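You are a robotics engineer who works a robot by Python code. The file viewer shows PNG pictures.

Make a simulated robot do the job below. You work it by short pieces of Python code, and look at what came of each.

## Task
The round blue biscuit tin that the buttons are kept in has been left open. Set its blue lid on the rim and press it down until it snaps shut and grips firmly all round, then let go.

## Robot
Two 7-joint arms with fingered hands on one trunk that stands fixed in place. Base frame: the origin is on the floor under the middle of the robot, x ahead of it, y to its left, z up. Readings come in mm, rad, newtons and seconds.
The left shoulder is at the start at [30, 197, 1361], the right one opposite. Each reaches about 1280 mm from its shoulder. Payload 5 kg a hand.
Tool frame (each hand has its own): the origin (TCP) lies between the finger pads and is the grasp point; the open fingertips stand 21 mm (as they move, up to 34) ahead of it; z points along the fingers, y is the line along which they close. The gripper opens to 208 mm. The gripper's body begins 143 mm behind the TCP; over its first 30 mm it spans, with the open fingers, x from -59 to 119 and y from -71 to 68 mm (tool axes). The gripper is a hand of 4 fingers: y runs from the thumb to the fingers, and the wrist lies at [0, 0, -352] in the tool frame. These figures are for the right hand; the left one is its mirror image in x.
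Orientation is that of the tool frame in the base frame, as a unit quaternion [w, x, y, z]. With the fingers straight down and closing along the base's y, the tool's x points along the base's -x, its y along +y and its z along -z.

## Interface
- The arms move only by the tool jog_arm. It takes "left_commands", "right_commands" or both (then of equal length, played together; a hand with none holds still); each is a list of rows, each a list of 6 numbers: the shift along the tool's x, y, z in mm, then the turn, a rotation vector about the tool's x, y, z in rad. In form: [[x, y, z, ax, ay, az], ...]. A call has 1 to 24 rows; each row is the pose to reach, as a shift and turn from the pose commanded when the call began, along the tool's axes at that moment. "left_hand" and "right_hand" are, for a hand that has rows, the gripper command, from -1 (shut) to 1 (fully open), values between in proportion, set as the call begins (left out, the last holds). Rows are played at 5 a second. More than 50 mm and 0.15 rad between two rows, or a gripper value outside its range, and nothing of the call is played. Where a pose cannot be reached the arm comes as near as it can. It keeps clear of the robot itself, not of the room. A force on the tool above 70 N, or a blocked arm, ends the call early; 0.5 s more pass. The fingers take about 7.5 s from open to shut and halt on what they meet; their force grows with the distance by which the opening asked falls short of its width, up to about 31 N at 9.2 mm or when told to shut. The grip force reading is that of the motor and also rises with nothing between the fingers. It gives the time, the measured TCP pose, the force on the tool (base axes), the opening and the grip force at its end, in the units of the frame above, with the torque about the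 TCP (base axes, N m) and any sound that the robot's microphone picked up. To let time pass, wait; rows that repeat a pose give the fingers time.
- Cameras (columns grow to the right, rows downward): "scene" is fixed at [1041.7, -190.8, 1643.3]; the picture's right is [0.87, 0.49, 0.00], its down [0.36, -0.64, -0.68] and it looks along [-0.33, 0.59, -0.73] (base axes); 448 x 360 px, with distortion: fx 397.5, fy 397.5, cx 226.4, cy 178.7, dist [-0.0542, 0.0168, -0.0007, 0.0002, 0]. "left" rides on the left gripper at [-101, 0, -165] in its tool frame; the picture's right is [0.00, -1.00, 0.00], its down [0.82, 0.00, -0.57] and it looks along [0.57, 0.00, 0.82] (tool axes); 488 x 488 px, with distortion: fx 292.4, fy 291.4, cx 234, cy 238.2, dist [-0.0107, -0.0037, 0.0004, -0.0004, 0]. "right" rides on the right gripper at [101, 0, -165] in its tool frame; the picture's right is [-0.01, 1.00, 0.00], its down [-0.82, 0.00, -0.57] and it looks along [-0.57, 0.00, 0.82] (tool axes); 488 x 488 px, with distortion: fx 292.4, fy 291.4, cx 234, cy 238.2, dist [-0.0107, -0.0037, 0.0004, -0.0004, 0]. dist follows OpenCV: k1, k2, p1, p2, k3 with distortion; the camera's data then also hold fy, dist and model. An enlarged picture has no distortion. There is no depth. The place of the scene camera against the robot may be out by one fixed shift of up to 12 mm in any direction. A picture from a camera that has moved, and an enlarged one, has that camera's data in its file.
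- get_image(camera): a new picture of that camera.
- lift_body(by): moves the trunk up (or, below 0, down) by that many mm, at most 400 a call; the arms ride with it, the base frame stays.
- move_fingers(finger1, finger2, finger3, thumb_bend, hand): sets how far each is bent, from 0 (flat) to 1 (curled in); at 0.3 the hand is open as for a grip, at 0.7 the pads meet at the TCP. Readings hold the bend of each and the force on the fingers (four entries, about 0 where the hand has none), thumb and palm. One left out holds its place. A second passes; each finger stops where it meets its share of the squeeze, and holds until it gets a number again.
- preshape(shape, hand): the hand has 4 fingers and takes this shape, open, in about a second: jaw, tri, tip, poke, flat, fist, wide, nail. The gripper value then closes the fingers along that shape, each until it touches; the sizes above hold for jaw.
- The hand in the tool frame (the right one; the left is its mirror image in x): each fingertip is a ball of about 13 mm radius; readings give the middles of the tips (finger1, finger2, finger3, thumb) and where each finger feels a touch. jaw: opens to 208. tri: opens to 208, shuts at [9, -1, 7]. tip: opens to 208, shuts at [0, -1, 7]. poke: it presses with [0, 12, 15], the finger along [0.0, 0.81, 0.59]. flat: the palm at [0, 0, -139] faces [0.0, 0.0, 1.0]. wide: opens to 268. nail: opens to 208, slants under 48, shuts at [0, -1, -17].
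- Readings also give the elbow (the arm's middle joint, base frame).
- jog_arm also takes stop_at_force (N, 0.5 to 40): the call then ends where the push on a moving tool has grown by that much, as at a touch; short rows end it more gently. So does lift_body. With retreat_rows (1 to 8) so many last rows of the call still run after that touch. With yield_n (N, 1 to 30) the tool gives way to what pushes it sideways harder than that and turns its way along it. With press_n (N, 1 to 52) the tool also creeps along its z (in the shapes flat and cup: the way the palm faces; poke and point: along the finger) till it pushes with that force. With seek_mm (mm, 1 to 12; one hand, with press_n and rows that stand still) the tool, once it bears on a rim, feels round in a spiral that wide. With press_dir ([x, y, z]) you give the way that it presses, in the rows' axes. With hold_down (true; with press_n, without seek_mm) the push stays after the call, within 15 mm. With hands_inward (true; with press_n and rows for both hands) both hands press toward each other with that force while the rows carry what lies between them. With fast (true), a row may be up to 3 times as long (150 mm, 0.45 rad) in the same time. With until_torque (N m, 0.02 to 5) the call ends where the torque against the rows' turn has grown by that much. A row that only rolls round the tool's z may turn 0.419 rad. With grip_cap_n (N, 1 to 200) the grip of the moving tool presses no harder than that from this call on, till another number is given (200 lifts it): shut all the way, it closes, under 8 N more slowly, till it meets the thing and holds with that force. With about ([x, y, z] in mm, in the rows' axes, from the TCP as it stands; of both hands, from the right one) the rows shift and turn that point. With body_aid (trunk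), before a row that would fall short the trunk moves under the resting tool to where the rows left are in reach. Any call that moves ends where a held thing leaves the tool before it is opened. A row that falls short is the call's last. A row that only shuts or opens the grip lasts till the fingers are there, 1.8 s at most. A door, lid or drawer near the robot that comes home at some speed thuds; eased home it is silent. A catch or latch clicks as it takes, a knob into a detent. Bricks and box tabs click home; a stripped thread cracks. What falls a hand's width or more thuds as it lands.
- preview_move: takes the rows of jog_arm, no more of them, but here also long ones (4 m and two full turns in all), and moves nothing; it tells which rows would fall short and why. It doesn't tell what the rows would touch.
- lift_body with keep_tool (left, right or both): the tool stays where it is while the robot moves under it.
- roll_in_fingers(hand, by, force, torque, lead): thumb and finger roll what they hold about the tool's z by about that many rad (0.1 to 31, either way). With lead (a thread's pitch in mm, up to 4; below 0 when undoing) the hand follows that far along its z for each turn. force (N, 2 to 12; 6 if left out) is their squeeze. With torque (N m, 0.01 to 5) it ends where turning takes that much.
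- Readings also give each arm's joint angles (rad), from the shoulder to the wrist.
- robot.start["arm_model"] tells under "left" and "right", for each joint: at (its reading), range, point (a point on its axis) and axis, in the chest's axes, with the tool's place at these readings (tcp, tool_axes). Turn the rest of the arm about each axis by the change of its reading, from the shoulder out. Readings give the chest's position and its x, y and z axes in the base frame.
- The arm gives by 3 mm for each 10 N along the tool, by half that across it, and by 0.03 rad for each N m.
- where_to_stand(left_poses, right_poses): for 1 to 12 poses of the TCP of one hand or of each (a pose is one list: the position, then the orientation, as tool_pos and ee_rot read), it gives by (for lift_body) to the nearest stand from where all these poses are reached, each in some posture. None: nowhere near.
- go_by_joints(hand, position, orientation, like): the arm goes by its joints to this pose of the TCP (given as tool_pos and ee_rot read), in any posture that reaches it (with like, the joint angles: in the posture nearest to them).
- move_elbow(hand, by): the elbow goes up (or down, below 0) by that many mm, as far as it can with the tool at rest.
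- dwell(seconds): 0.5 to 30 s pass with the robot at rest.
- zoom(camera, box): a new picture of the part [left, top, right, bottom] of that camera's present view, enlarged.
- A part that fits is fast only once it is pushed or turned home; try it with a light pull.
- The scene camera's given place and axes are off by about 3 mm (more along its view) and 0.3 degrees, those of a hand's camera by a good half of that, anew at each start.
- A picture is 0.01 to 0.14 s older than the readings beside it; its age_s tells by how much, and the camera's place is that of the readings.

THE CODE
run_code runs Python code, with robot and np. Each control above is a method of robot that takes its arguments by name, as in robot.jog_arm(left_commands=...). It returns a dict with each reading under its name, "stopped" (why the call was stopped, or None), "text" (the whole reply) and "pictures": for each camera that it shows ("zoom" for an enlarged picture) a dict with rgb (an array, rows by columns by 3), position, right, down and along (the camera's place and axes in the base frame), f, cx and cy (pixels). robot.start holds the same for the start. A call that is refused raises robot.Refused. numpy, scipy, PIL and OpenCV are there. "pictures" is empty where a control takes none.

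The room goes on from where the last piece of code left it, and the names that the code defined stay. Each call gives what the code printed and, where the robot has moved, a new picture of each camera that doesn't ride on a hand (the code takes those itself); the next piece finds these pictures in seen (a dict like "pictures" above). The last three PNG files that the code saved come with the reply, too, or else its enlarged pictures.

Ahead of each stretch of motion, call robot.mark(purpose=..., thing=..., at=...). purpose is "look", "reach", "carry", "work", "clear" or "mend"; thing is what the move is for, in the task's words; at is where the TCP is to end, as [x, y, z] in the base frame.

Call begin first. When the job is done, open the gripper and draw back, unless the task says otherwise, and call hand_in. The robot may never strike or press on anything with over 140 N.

Request:
begin()

```text
The code runs in /workdir/runs/start0.
t: 0.0
left_tool_pos: [467.4, 544.9, 1119.8]
left_ee_rot: [-0.001, 0.0, 1.0, -0.001]
left_ft_force: [-0.3, -0.3, -0.4]
left_ft_torque: [-0.01, 0.05, 0.02]
left_opening: 208.0
left_gripper_force: 0.0
left_shape: jaw
left_bend: [0.3, 0.3, 0.3, 0.3]
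left_finger forces: [0.0, 0.1, 0.1, 0.0, 0.1, 0.1]
left_fingertips: [[-37.6, 116.8, 8.3], [-0.1, 116.6, 8.3], [36.6, 117.2, 8.8], [0.3, -120.0, 6.5]]
left_joint angles: [0.304, 0.22, -0.318, 2.012, -0.325, 0.74, 1.183]
left_elbow: [164.2, 405.8, 1773.0]
right_tool_pos: [752.6, 9.7, 1117.6]
right_ee_rot: [-0.001, 0.0, 1.0, -0.001]
right_ft_force: [0.2, -0.1, 0.2]
right_ft_torque: [-0.01, 0.0, -0.01]
right_opening: 208.0
right_gripper_force: 0.1
right_shape: jaw
right_bend: [0.3, 0.3, 0.3, 0.3]
right_finger forces: [0.0, 0.1, 0.1, 0.1, 0.0, 0.0]
right_fingertips: [[37.1, 114.9, 8.8], [0.0, 115.5, 8.8], [-36.8, 116.4, 8.9], [0.0, -119.4, 6.4]]
right_joint angles: [-0.185, 0.857, 0.202, 1.419, -0.56, 1.068, -0.922]
right_elbow: [409.6, -218.4, 1653.5]
trunk travel left (down, up): [-214.0, 276.0]
chest position: [4.3, 2.3, 1359.7]
chest axes: [[1.0, -0.0002, -0.0037], [0.0002, 1.0, -0.0018], [0.0037, 0.0018, 1.0]]
at 0 s; pictures: scene
```

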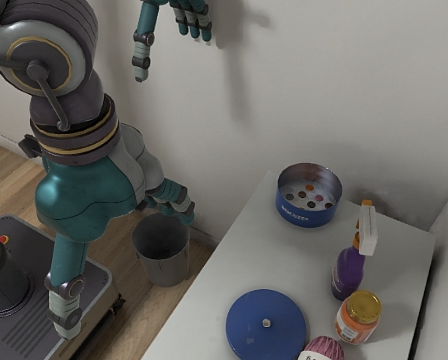

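```python
from PIL import Image
import cv2
print(robot.start.keys())
print(robot.start['arm_model'])
def sv(p,name,sc=1):
    im=Image.fromarray(np.asarray(p['rgb']).astype(np.uint8))
    if sc!=1: im=im.resize((int(im.width*sc),int(im.height*sc)),Image.LANCZOS)
    im.save(name)
def info(p): print({k:v for k,v in p.items() if k!='rgb'}, np.asarray(p['rgb']).shape)
S0=robot.get_image(camera='scene')['pictures']['scene']; info(S0)
L0=robot.get_image(camera='left')['pictures']['left']; info(L0)
R0=robot.get_image(camera='right')['pictures']['right']; info(R0)
sv(S0,'s.png',2.5);sv(L0,'l.png',2);sv(R0,'r.png',2)
```

```text
dict_keys(['stopped', 'text', 't', 'left_tool_pos', 'left_ee_rot', 'left_ft_force', 'left_ft_torque', 'left_opening', 'left_gripper_force', 'left_shape', 'left_bend', 'left_finger forces', 'left_fingertips', 'left_joint angles', 'left_elbow', 'right_tool_pos', 'right_ee_rot', 'right_ft_force', 'right_ft_torque', 'right_opening', 'right_gripper_force', 'right_shape', 'right_bend', 'right_finger forces', 'right_fingertips', 'right_joint angles', 'right_elbow', 'trunk travel left (down, up)', 'chest position', 'chest axes', 'pictures', 'arm_model'])
{'left': {'at': [0.30369, 0.21921, -0.3173, 2.01271, -0.32411, 0.74054, 1.18351], 'range': [[-2.25147, 2.25147], [-1.46608, 2.05949], [-2.56563, 2.56563], [0.03491, 2.56563], [-2.86234, 2.86234], [-2.00713, 2.00713], [-3.00197, 3.00197]], 'point': [[25.5, 133.7, -165.2], [24.9, 194.5, 2.2], [54.2, 251.0, 130.8], [156.7, 403.3, 414.2], [268.3, 463.5, 338.3], [457.3, 540.5, 118.0], [457.8, 540.7, 48.0]], 'axis': [[-0.0035, 0.3412, 0.94], [-0.2979, 0.8969, -0.3267], [-0.2041, -0.3942, -0.8961], [-0.574, 0.7897, -0.2167], [-0.6295, -0.2563, 0.7335], [-0.3773, 0.9261, -0.0002], [-0.0065, -0.0024, 1.0]], 'slides': [False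, False, False, False, False, False, False], 'tcp': [459.6, 541.3, -234.1], 'tool_axes': [[-1.0, 0.0003, -0.0065], [0.0003, 1.0, 0.0024], [0.0065, 0.0024, -1.0]]}, 'right': {'at': [-0.18483, 0.85678, 0.20193, 1.41843, -0.55938, 1.06744, -0.92223], 'range': [[-2.25147, 2.25147], [-1.46608, 2.05949], [-2.56563, 2.56563], [0.03491, 2.56563], [-2.86234, 2.86234], [-2.00713, 2.00713], [-3.00197, 3.00197]], 'point': [[25.5, -138.0, -165.6], [24.9, -199.3, 1.5], [131.2, -213.0, 97.0], [404.8, -221.1, 294.6], [531.5, -153.9, 259.5], [742.2, 5.3, 116.4], [742.6, 5.4, 46.4]], 'axis': [[0.0035, 0.3446, -0.9388], [-0.1851, 0.9228, 0.338], [0.7404, -0.0953, 0.6654], [-0.3109, 0.8291, 0.4646], [0.7014, 0.5301, -0.4765], [-0.6039, 0.7971, -0.0023], [0.0068, 0.0022, -1.0]], 'slides': [False, False, False, False, False, False, False], 'tcp': [744.6, 6.1, -235.8], 'tool_axes': [[-1.0, 0.0002, -0.0068], [0.0001, 1.0, 0.0022], [0.0068, 0.0022, -1.0]]}}
{'position': array([1041.7, -190.8, 1643.3]), 'right': array([0.8727, 0.4882, 0.    ]), 'down': array([ 0.3587, -0.6412, -0.6784]), 'along': array([-0.3312,  0.592 , -0.7347]), 'f': 397.5, 'cx': 226.4, 'cy': 178.7, 'fy': 397.5, 'dist': array([-0.0542,  0.0168, -0.0007,  0.0002,  0.    ]), 'model': 'radial', 'age_s': 0.036} (360, 448, 3)
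{'position': array([ 569.1,  547.3, 1283.9]), 'right': array([ 2.3e-03, -1.0e+00, -5.0e-04]), 'down': array([-0.82  , -0.0022,  0.5723]), 'along': array([-0.5723, -0.0009, -0.82  ]), 'f': 292.4, 'cx': 234.0, 'cy': 238.2, 'fy': 291.4, 'dist': array([-0.0107, -0.0037,  0.0004, -0.0004,  0.    ]), 'model': 'radial', 'age_s': 0.042} (488, 488, 3)
{'position': array([ 650.3,   10.9, 1280.9]), 'right': array([ 5.8e-03,  1.0e+00, -6.0e-04]), 'down': array([ 0.8214, -0.0045,  0.5704]), 'along': array([ 0.5704, -0.0038, -0.8214]), 'f': 292.4, 'cx': 234.0, 'cy': 238.2, 'fy': 291.4, 'dist': array([-0.0107, -0.0037,  0.0004, -0.0004,  0.    ]), 'model': 'radial', 'age_s': 0.038} (488, 488, 3)
at 0 s; pictures: s.png, l.png, r.png
```

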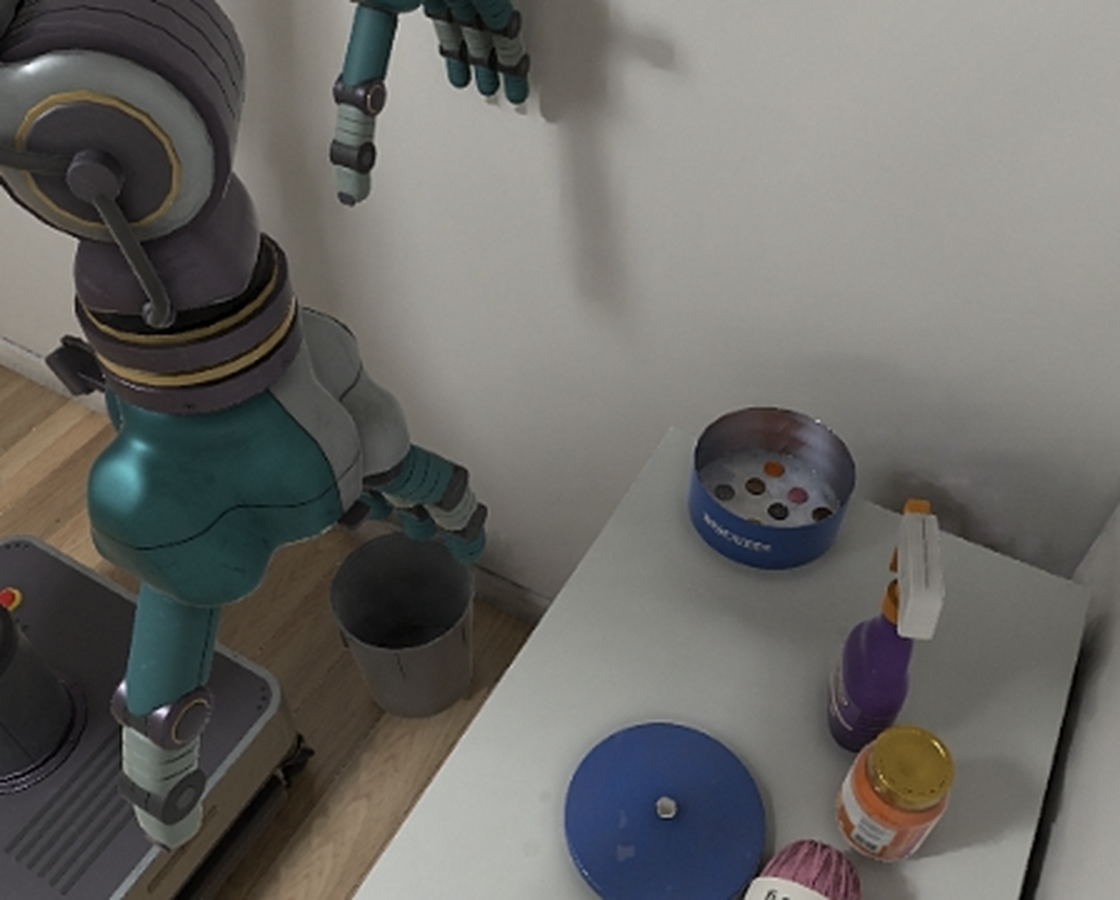

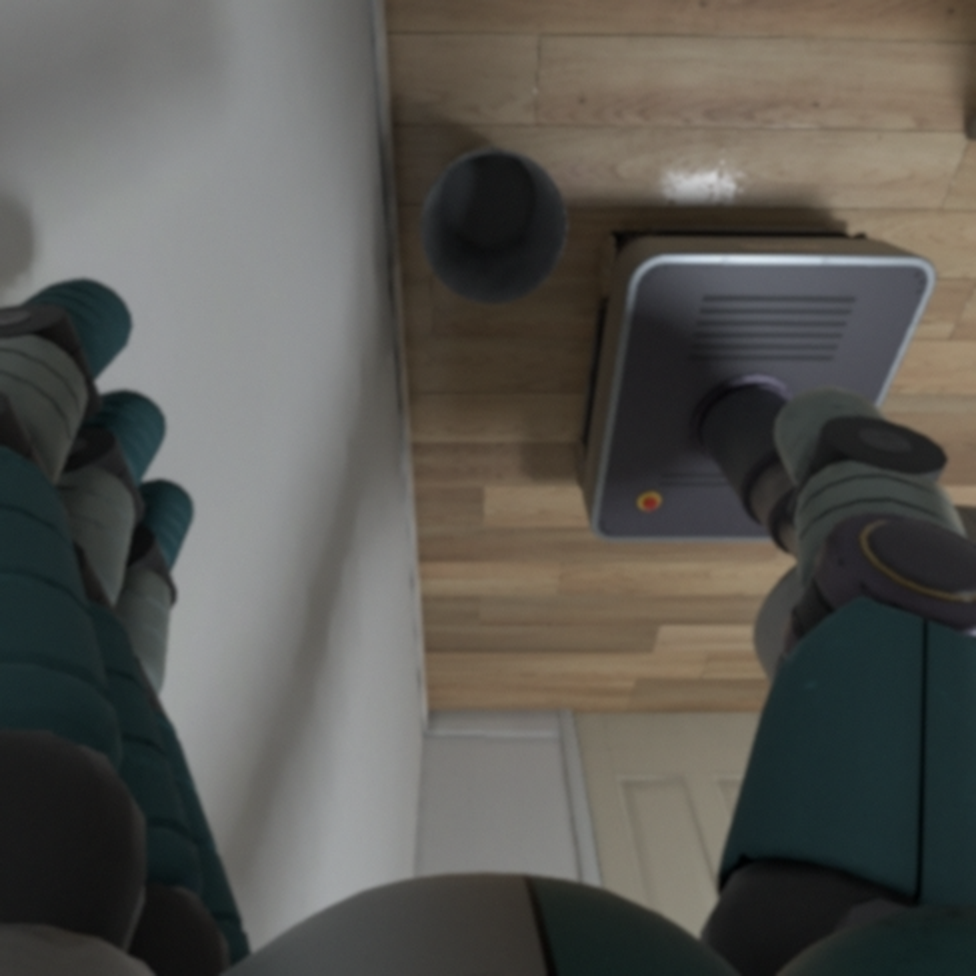

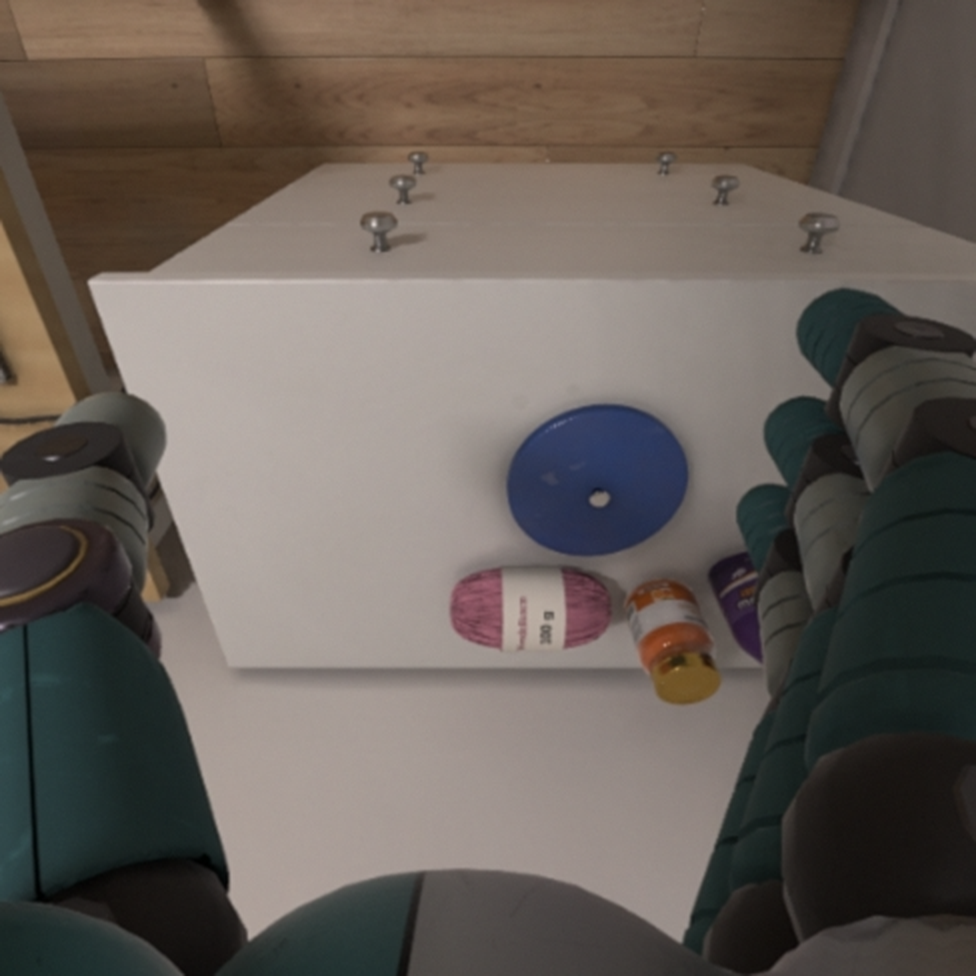

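```python
Zt=robot.zoom(camera='scene',box=[268,152,350,234])['pictures']['zoom']; info(Zt)
Zl=robot.zoom(camera='scene',box=[220,270,310,360])['pictures']['zoom']; info(Zl)
Zr=robot.zoom(camera='right',box=[245,188,351,294])['pictures']['zoom']; info(Zr)
sv(Zt,'zt.png',2);sv(Zl,'zl.png',2);sv(Zr,'zr.png',2)
```

```text
{'position': array([1041.7, -190.8, 1643.3]), 'right': array([0.8727, 0.4882, 0.    ]), 'down': array([ 0.3587, -0.6412, -0.6784]), 'along': array([-0.3312,  0.592 , -0.7347]), 'f': 1725.6, 'cx': -136.3, 'cy': 116.5, 'age_s': 0.036} (358, 448, 3)
{'position': array([1041.7, -190.8, 1643.3]), 'right': array([0.8727, 0.4882, 0.    ]), 'down': array([ 0.3587, -0.6412, -0.6784]), 'along': array([-0.3312,  0.592 , -0.7347]), 'f': 1544.6, 'cx': 71.9, 'cy': -356.3, 'age_s': 0.036} (358, 448, 3)
{'position': array([ 650.3,   10.9, 1280.9]), 'right': array([ 5.8e-03,  1.0e+00, -6.0e-04]), 'down': array([ 0.8214, -0.0045,  0.5704]), 'along': array([ 0.5704, -0.0038, -0.8214]), 'f': 1338.6, 'cx': -50.0, 'cy': 231.1, 'age_s': 0.038} (488, 488, 3)
at 0 s; pictures: zt.png, zl.png, zr.png
```

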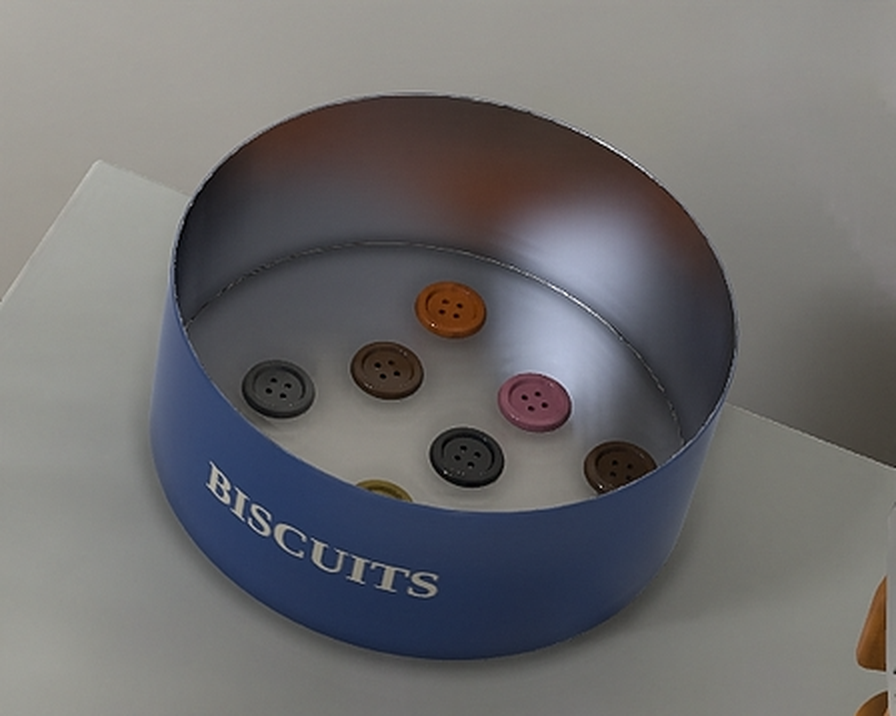

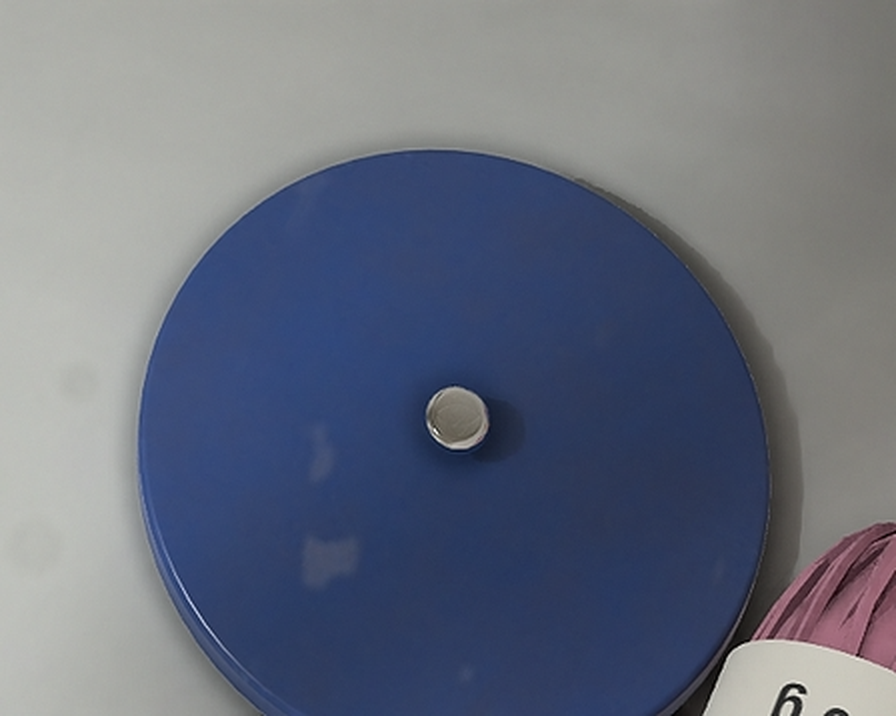

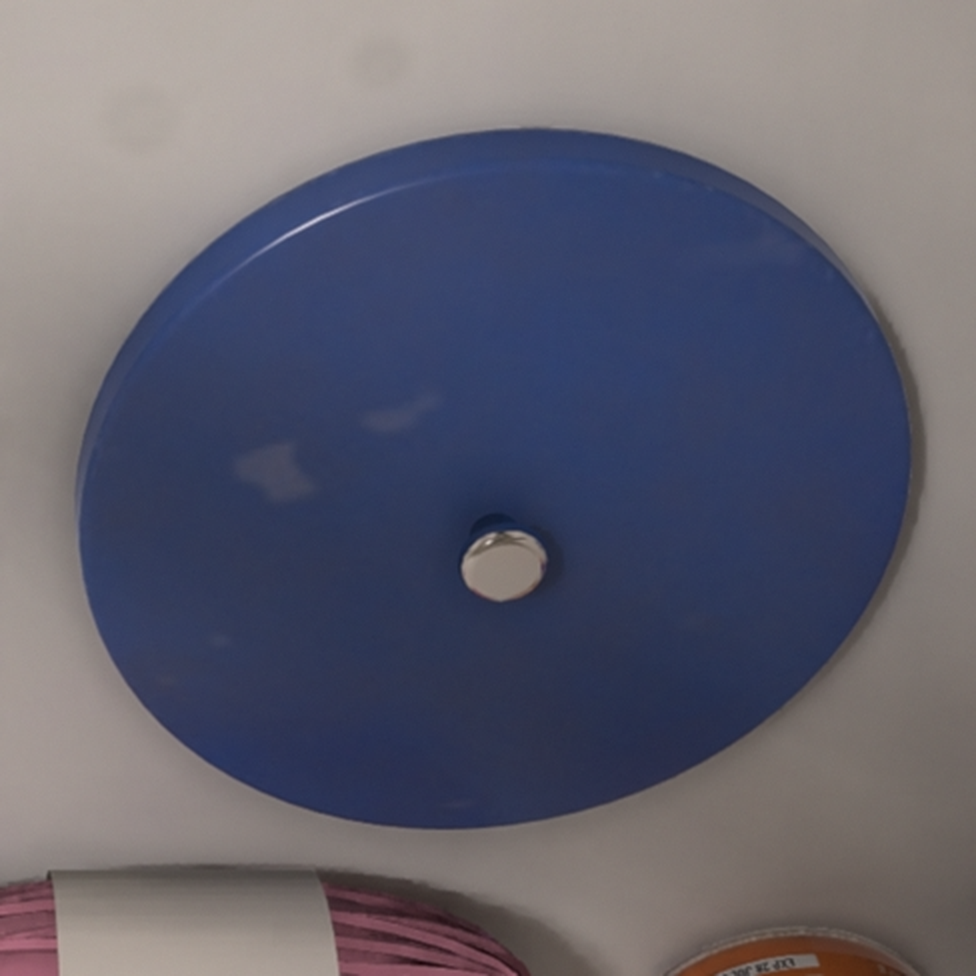

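```python
def ray(p,u,v):
    f=p['f'];fy=p.get('fy',f)
    if 'dist' in p and p['dist'] is not None:
        K=np.array([[f,0,p['cx']],[0,fy,p['cy']],[0,0,1]])
        x,y=cv2.undistortPoints(np.array([[[u,v]]],float),K,np.array(p['dist'],float))[0,0]
    else: x=(u-p['cx'])/f;y=(v-p['cy'])/fy
    d=np.array(p['right'])*x+np.array(p['down'])*y+np.array(p['along'])
    return np.array(p['position'],float),d/np.linalg.norm(d)
def proj(p,X):
    X=np.atleast_2d(np.array(X,float))-np.array(p['position'])
    c=np.stack([X@p['right'],X@p['down'],X@p['along']],1)
    x=c[:,0]/c[:,2];y=c[:,1]/c[:,2]
    if 'dist' in p and p['dist'] is not None:
        k1,k2,p1,p2,k3=p['dist'];r2=x*x+y*y;k=1+k1*r2+k2*r2*r2+k3*r2**3
        x,y=x*k+2*p1*x*y+p2*(r2+2*x*x),y*k+p1*(r2+2*y*y)+2*p2*x*y
    return np.stack([x*p['f']+p['cx'],y*p.get('fy',p['f'])+p['cy']],1)
def tri(*rs):
    A=np.zeros((3,3));b=np.zeros(3)
    for o,d in rs:
        M=np.eye(3)-np.outer(d,d);A+=M;b+=M@o
    X=np.linalg.solve(A,b)
    return X,[round(float(np.linalg.norm(np.cross(X-o,d))),2) for o,d in rs]
def onz(p,u,v,z):
    o,d=ray(p,u,v);return o+d*(z-o[2])/d[2]
def h(u,v,s=2): return ((u+.5)/s-.5,(v+.5)/s-.5)
for n,a,b in [('knob',(458,416),(503,570)),('spot1',(331,560),(275,470)),('spot2',(321,455),(398,413)),('spot3',(466,674),(221,640)),('tab1',(77,383),(379,60)),('tab2',(35,546),(136,113))]:
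    print(n,tri(ray(Zl,*h(*a)),ray(Zr,*h(*b))))
Zk=robot.zoom(camera='right',box=[259,208,340,289])['pictures']['zoom']; info(Zk)
Zk2=robot.zoom(camera='scene',box=[237,293,297,353])['pictures']['zoom']; info(Zk2)
def crop(p,box,name,sc):
    im=Image.fromarray(np.asarray(p['rgb']).astype(np.uint8)).crop(box)
    im.resize((int(im.width*sc),int(im.height*sc)),Image.BICUBIC).save(name)
crop(Zk,(184,184,304,304),'a.png',8);crop(Zk2,(164,119,284,239),'b.png',8)
```

```text
knob (array([954.77593321, 123.84671825, 879.74938952]), [1.87, 1.87])
spot1 (array([941.18777826,  81.42982074, 866.01133715]), [1.71, 1.71])
spot2 (array([927.35082989, 103.08500911, 867.4674008 ]), [1.7, 1.7])
spot3 (array([982.07085707,  73.44952787, 865.98538025]), [1.37, 1.37])
tab1 (array([861.13288805,  94.46252394, 854.57823179]), [1.06, 1.06])
tab2 (array([872.45387049,  52.87043241, 852.75260616]), [1.54, 1.54])
{'position': array([ 650.3,   10.9, 1280.9]), 'right': array([ 5.8e-03,  1.0e+00, -6.0e-04]), 'down': array([ 0.8214, -0.0045,  0.5704]), 'along': array([ 0.5704, -0.0038, -0.8214]), 'f': 1752.2, 'cx': -149.3, 'cy': 182.2, 'age_s': 0.038} (488, 488, 3)
{'position': array([1041.7, -190.8, 1643.3]), 'right': array([0.8727, 0.4882, 0.    ]), 'down': array([ 0.3587, -0.6412, -0.6784]), 'along': array([-0.3312,  0.592 , -0.7347]), 'f': 2311.7, 'cx': -15.0, 'cy': -668.4, 'age_s': 0.036} (358, 448, 3)
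at 0 s; pictures: a.png, b.png
```

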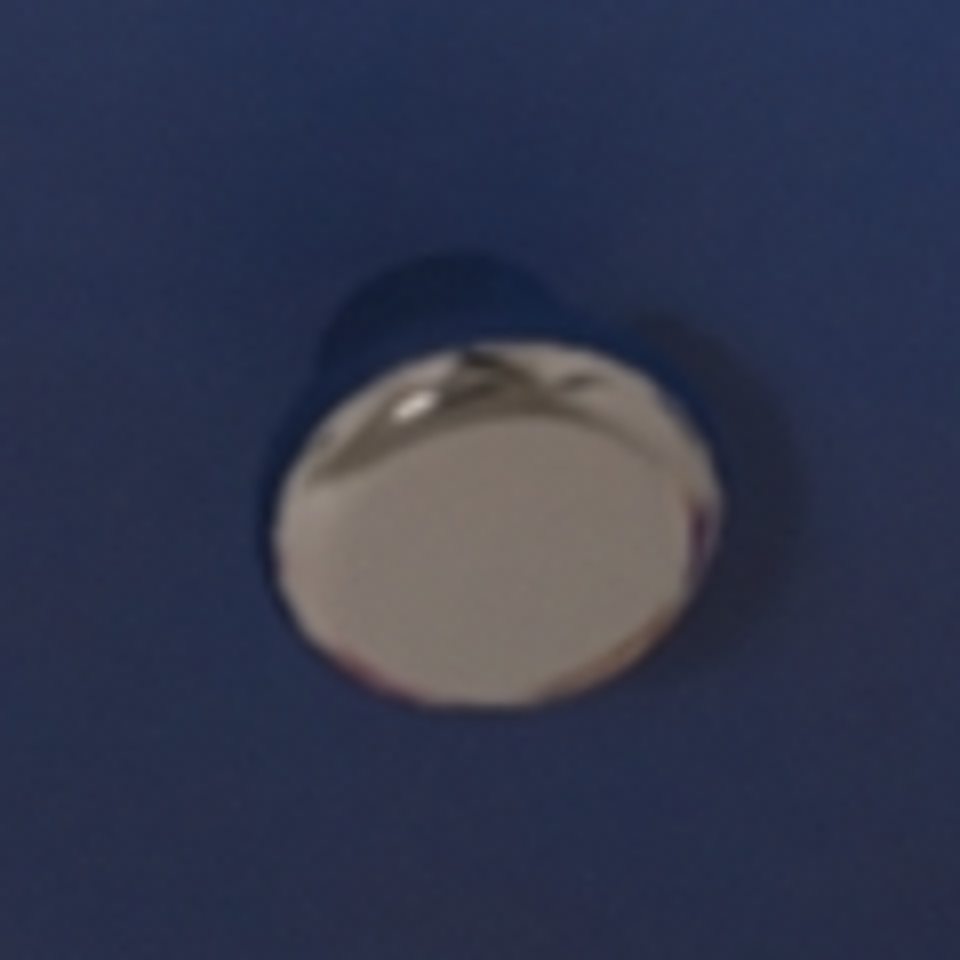

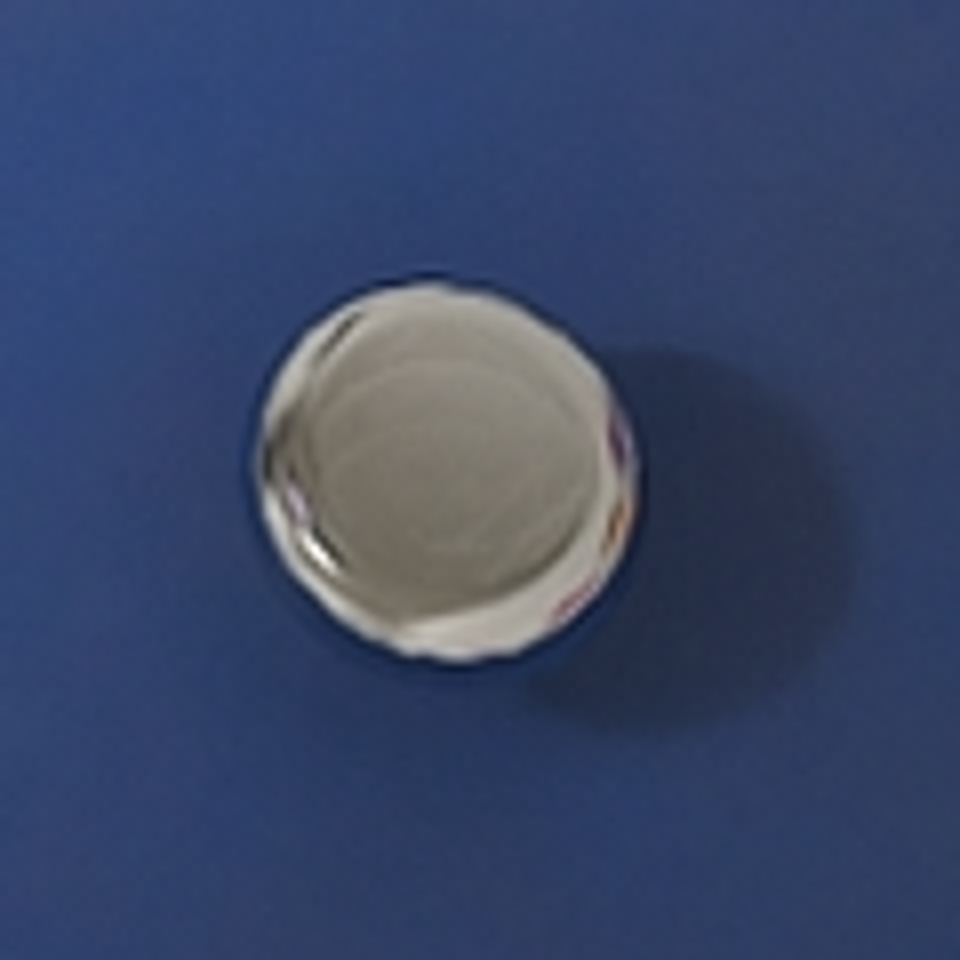

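```python
from scipy.optimize import least_squares
from scipy.ndimage import map_coordinates, gaussian_filter
np.set_printoptions(precision=2,suppress=True,linewidth=160)
def circfit(P):
    P=np.array(P)[:,:2]
    r=least_squares(lambda q:np.hypot(P[:,0]-q[0],P[:,1]-q[1])-q[2],[*P.mean(0),80],loss='soft_l1',f_scale=.3)
    return r.x,np.std(r.fun)
rim=[(172,272),(185,215),(230,155),(300,114),(410,93),(500,103),(600,140),(690,215),(738,330),(722,408),(680,453),(600,495),(490,511),(400,501),(300,463),(220,393),(185,333)]
bot=[(152,450),(175,510),(230,575),(300,622),(380,650),(460,660),(540,648),(610,615),(660,565)]
for z in (850,853,856): print('bot',z,circfit([onz(Zt,*h(*p),z) for p in bot]))
for z in (910,915,920,925,930): print('rim',z,circfit([onz(Zt,*h(*p),z) for p in rim]))
lt=[(80,540),(110,650),(200,755),(320,812),(440,828),(580,812),(720,752),(830,655),(895,540),(910,450),(885,340)]
lb=[(110,375),(200,262),(300,188),(420,140),(530,128),(640,140),(740,180)]
for z in (864,867,870): print('lidtop',z,circfit([onz(Zr,*h(*p),z) for p in lt]))
for z in (850,853,856): print('lidbot',z,circfit([onz(Zr,*h(*p),z) for p in lb]))
ls=[(140,430),(165,320),(230,228),(330,167),(430,150),(540,167),(640,222),(720,310),(765,430),(768,510),(745,605)]
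for z in (864,867,870): print('lidtop scene',z,circfit([onz(Zl,*h(*p),z) for p in ls]))
print('corner',onz(Zt,*h(98,160),853), onz(S0,*h(1088,590,2.5),853), onz(S0,*h(360,895,2.5),853))
print('corner R',onz(R0,*h(90,280),853),onz(R0,*h(800,278),853),onz(R0,*h(228,666),853))
print('wall base', onz(S0,*h(545,622,2.5),0),onz(S0,*h(5,365,2.5),0),onz(L0,*h(400,250),0),onz(L0,*h(425,700),0))
print('spray base',onz(S0,*h(860,715,2.5),853),'jar',tri(ray(S0,*h(912,762,2.5)),ray(R0,*h(688,684))))
for z in (1000,1030,1060,1090): print('spraytop',onz(S0,*h(920,570,2.5),z),onz(S0,*h(917,502,2.5),z),onz(S0,*h(920,625,2.5),z))
```

```text
bot 850 (array([903.38, 474.98,  78.53]), np.float64(0.3446993185259945))
bot 853 (array([903.9 , 472.46,  78.23]), np.float64(0.34339540603829904))
bot 856 (array([904.42, 469.95,  77.93]), np.float64(0.34209149621564894))
rim 910 (array([902.39, 481.27,  79.62]), np.float64(0.4183032891557599))
rim 915 (array([903.34, 476.69,  79.07]), np.float64(0.41543811973459666))
rim 920 (array([904.29, 472.11,  78.53]), np.float64(0.41257291829396175))
rim 925 (array([905.24, 467.52,  77.99]), np.float64(0.40970768528930934))
rim 930 (array([906.19, 462.94,  77.44]), np.float64(0.40684242108458596))
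lidtop 864 (array([954.78, 122.73,  78.83]), np.float64(0.2615404895968866))
lidtop 867 (array([952.59, 121.92,  78.26]), np.float64(0.2596515445750425))
lidtop 870 (array([950.4 , 121.12,  77.7 ]), np.float64(0.2577627107759621))
lidbot 850 (array([955.06, 123.36,  78.26]), np.float64(0.40675827316305524))
lidbot 853 (array([952.94, 122.58,  77.71]), np.float64(0.4038563622917542))
lidbot 856 (array([950.82, 121.8 ,  77.17]), np.float64(0.4009555432282842))
lidtop scene 864 (array([954.76, 126.31,  80.13]), np.float64(0.14379078603966933))
lidtop scene 867 (array([955.1 , 125.09,  79.82]), np.float64(0.14323039340650523))
lidtop scene 870 (array([955.43, 123.87,  79.51]), np.float64(0.14267010428606366))
corner [772.6 531.2 853. ] [1217.79  528.25  853.  ] [775.74 -42.29 853.  ]
corner R [ 771.31 -264.6   853.  ] [772.85 249.85 853.  ] [1212.49 -270.14  853.  ]
wall base [489.06 710.56  -0.  ] [-1051.35   695.21     0.  ] [258.24 691.62   0.  ] [-1326.43   702.66     0.  ]
spray base [1064.04  293.48  853.  ] jar (array([1106.92,  209.11,  955.93]), [2.66, 2.66])
spraytop [1062.06  348.91 1000.  ] [1040.25  417.12 1000.  ] [1076.43  298.2  1000.  ]
spraytop [1061.11  323.74 1030.  ] [1040.32  388.77 1030.  ] [1074.82  275.39 1030.  ]
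spraytop [1060.16  298.57 1060.  ] [1040.38  360.42 1060.  ] [1073.2   252.59 1060.  ]
spraytop [1059.21  273.4  1090.  ] [1040.45  332.07 1090.  ] [1071.58  229.79 1090.  ]
at 0 s; pictures: none, as the robot has not moved
```

```python
from scipy.spatial.transform import Rotation as Rot, Slerp
def q2R(q): return Rot.from_quat([q[1],q[2],q[3],q[0]])
def R2q(R): q=R.as_quat(); return [float(q[3]),float(q[0]),float(q[1]),float(q[2])]
RD=q2R([0,0,1,0])
def ori(tilt=0,yaw=0): return Rot.from_euler('z',yaw,degrees=True)*Rot.from_euler('y',-tilt,degrees=True)*RD
print(ori(9).as_matrix())
for t in (0,4,8,10):
    P=[[954,123,868]+R2q(ori(t)),[904,472,922]+R2q(ori(t)),[904,472,980]+R2q(ori(t))]
    print(t,'L',robot.where_to_stand(left_poses=P)['text'])
print('R',robot.where_to_stand(right_poses=P)['text'])
last=robot.start
def pose(hand,r=None):
    r=r or last
    return np.array(r[hand+'_tool_pos'],float),q2R(r[hand+'_ee_rot'])
def rel(hand,Ps,Rs,base=None):
    p0,R0_=base or pose(hand)
    return [[*map(float,R0_.inv().apply(np.array(p)-p0)),*map(float,(R0_.inv()*R).as_rotvec())] for p,R in zip(Ps,Rs)]
for t in (6,8,10):
    l=rel('left',[[850,410,1090],[940,135,980],[954,123,868]],[ori(t)]*3)
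    print(t,robot.preview_move(left_commands=l)['text'])
    r=rel('right',[[700,-190,1118]]*3,[ori(0,40)]*3)
    print(t,'with right aside',robot.preview_move(left_commands=l,right_commands=r)['text'])
```

```text
[[-0.99  0.    0.16]
 [ 0.    1.    0.  ]
 [-0.16  0.   -0.99]]
0 L by: None
4 L by: None
8 L by: None
10 L by: -100.0
R by: None
6 every row is in reach
left fingertips at the last pose, as now bent (base frame): [[992.0, 240.0, 865.0], [955.0, 240.0, 861.0], [918.0, 240.0, 857.0], [954.0, 3.0, 863.0]]
6 with right aside every row is in reach
left fingertips at the last pose, as now bent (base frame): [[992.0, 240.0, 865.0], [955.0, 240.0, 861.0], [918.0, 240.0, 857.0], [954.0, 3.0, 863.0]]
right fingertips at the last pose, as now bent (base frame): [[596.0, -126.0, 1109.0], [625.0, -102.0, 1109.0], [653.0, -78.0, 1109.0], [776.0, -282.0, 1112.0]]
8 every row is in reach
left fingertips at the last pose, as now bent (base frame): [[992.0, 240.0, 866.0], [955.0, 240.0, 861.0], [918.0, 240.0, 856.0], [955.0, 3.0, 863.0]]
8 with right aside every row is in reach
left fingertips at the last pose, as now bent (base frame): [[992.0, 240.0, 866.0], [955.0, 240.0, 861.0], [918.0, 240.0, 856.0], [955.0, 3.0, 863.0]]
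right fingertips at the last pose, as now bent (base frame): [[596.0, -126.0, 1109.0], [625.0, -102.0, 1109.0], [653.0, -78.0, 1109.0], [776.0, -282.0, 1112.0]]
10 every row is in reach
left fingertips at the last pose, as now bent (base frame): [[992.0, 240.0, 868.0], [955.0, 240.0, 861.0], [919.0, 240.0, 855.0], [955.0, 3.0, 863.0]]
10 with right aside every row is in reach
left fingertips at the last pose, as now bent (base frame): [[992.0, 240.0, 868.0], [955.0, 240.0, 861.0], [919.0, 240.0, 855.0], [955.0, 3.0, 863.0]]
right fingertips at the last pose, as now bent (base frame): [[596.0, -126.0, 1109.0], [625.0, -102.0, 1109.0], [653.0, -78.0, 1109.0], [776.0, -282.0, 1112.0]]
at 0 s; pictures: scene
```

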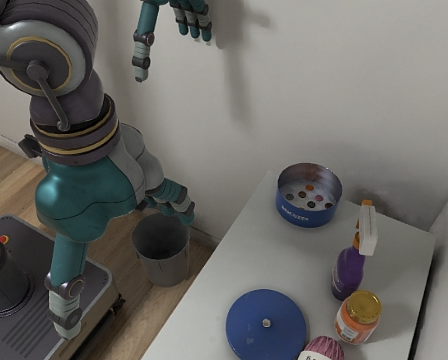

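```python
from scipy.interpolate import CubicSpline
def ease(n):
    t=np.arange(1,n+1)/n; return t*t*(3-2*t)
def path(hand,pts,R1,n,base=None):
    p0,R0_=base or pose(hand)
    P=np.array([p0]+[np.array(p,float) for p in pts])
    s=np.r_[0,np.cumsum(np.maximum(np.linalg.norm(np.diff(P,axis=0),axis=1),1e-6))];s/=s[-1]
    cs=CubicSpline(s,P,bc_type='natural');e=ease(n)
    sl=Slerp([0,1],Rot.concatenate([R0_,R1]))
    return rel(hand,cs(e),[sl(min(x,1)) for x in e],(p0,R0_))
def show(r,hand='left'):
    global last
    last=r
    print('stopped:',r['stopped'])
    for ln in r['text'].split('\n'):
        other='right' if hand=='left' else 'left'
        if not ln.startswith(other) and not ln.startswith('chest axes'): print(ln)
RT=ori(9)
robot.mark(purpose='reach',thing='blue lid',at=[865,410,1080])
r=robot.jog_arm(left_commands=path('left',[[690,505,1105],[865,410,1080]],RT,14),right_commands=path('right',[[700,-190,1118]],ori(0,45),14))
show(r); print(pose('right')[0])
L1=robot.get_image(camera='left')['pictures']['left']; info(L1)
R1=robot.get_image(camera='right')['pictures']['right']; info(R1)
sv(L1,'l.png',2);sv(R1,'r.png',2)
```

```text
stopped: None
t: 4.0
left_tool_pos: [865.1, 410.0, 1082.3]
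left_ee_rot: [0.079, 0.0, 0.997, 0.0]
left_ft_force: [-0.3, -0.8, -0.6]
left_ft_torque: [0.0, -0.05, 0.0]
left_opening: 208.0
left_gripper_force: 0.0
left_shape: jaw
left_bend: [0.3, 0.3, 0.3, 0.3]
left_finger forces: [0.1, 0.0, 0.0, 0.0, 0.1, 0.0]
left_fingertips: [[-37.6, 116.8, 8.3], [-0.1, 116.6, 8.3], [36.6, 117.2, 8.8], [0.3, -120.0, 6.5]]
left_joint angles: [0.108, 0.82, -0.204, 1.216, -0.197, 0.878, 1.421]
left_elbow: [405.3, 345.4, 1624.3]
left joints allow a turn about the tool's z of: [4.887, -2.094]
trunk travel left (down, up): [-214.0, 276.0]
chest position: [6.9, 0.1, 1360.0]
[ 699.3 -189.9 1118.1]
{'position': array([ 938.6,  409.5, 1259.2]), 'right': array([ 0., -1., -0.]), 'down': array([-0.9 , -0.  ,  0.44]), 'along': array([-0.44, -0.  , -0.9 ]), 'f': 292.4, 'cx': 234.0, 'cy': 238.2, 'fy': 291.4, 'dist': array([-0.01, -0.  ,  0.  , -0.  ,  0.  ]), 'model': 'radial', 'age_s': 0.024} (488, 488, 3)
{'position': array([ 624.2, -261.5, 1282.7]), 'right': array([-0.7 ,  0.71, -0.  ]), 'down': array([0.58, 0.58, 0.57]), 'along': array([ 0.41,  0.4 , -0.82]), 'f': 292.4, 'cx': 234.0, 'cy': 238.2, 'fy': 291.4, 'dist': array([-0.01, -0.  ,  0.  , -0.  ,  0.  ]), 'model': 'radial', 'age_s': 0.054} (488, 488, 3)
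at 4 s; pictures: scene, l.png, r.png
```

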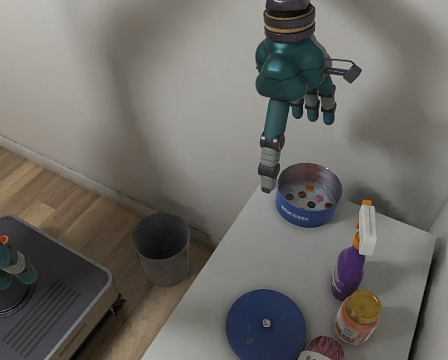

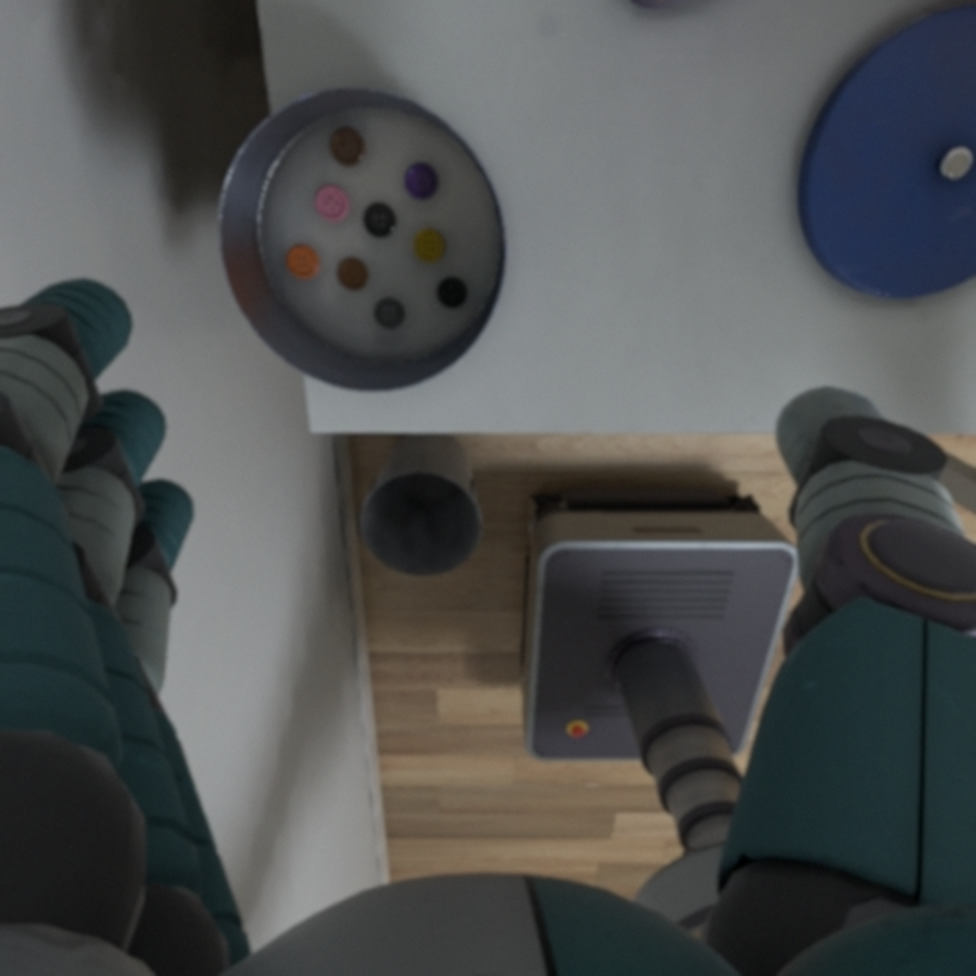

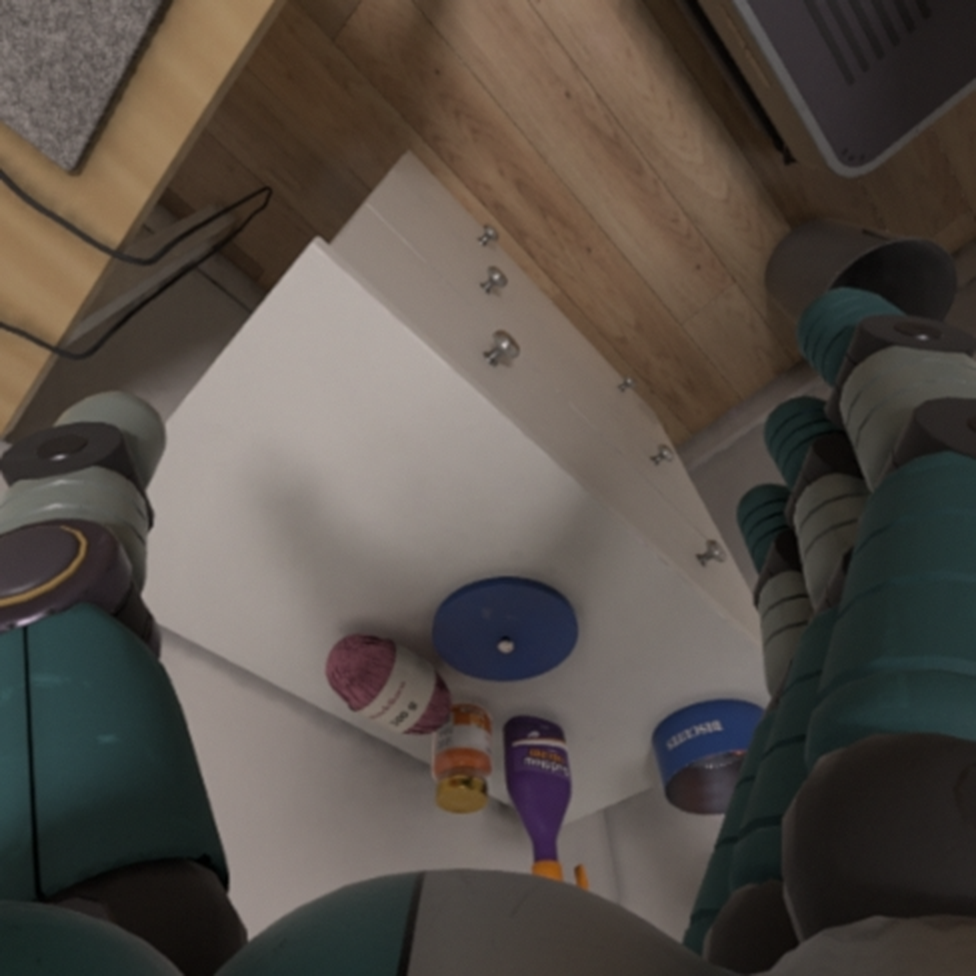

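```python
def Z(cam,box): return robot.zoom(camera=cam,box=box)['pictures']['zoom']
L1t=Z('left',[95,35,265,205]);L1l=Z('left',[388,32,488,132]);L1l2=Z('left',[333,0,488,155]);R1l=Z('right',[211,272,295,356]);R1t=Z('right',[312,336,396,420])
sv(L1t,'a.png',2);sv(L1l,'b.png',2);sv(R1l,'c.png',2)
```

```text
at 4 s; pictures: a.png, b.png, c.png
```

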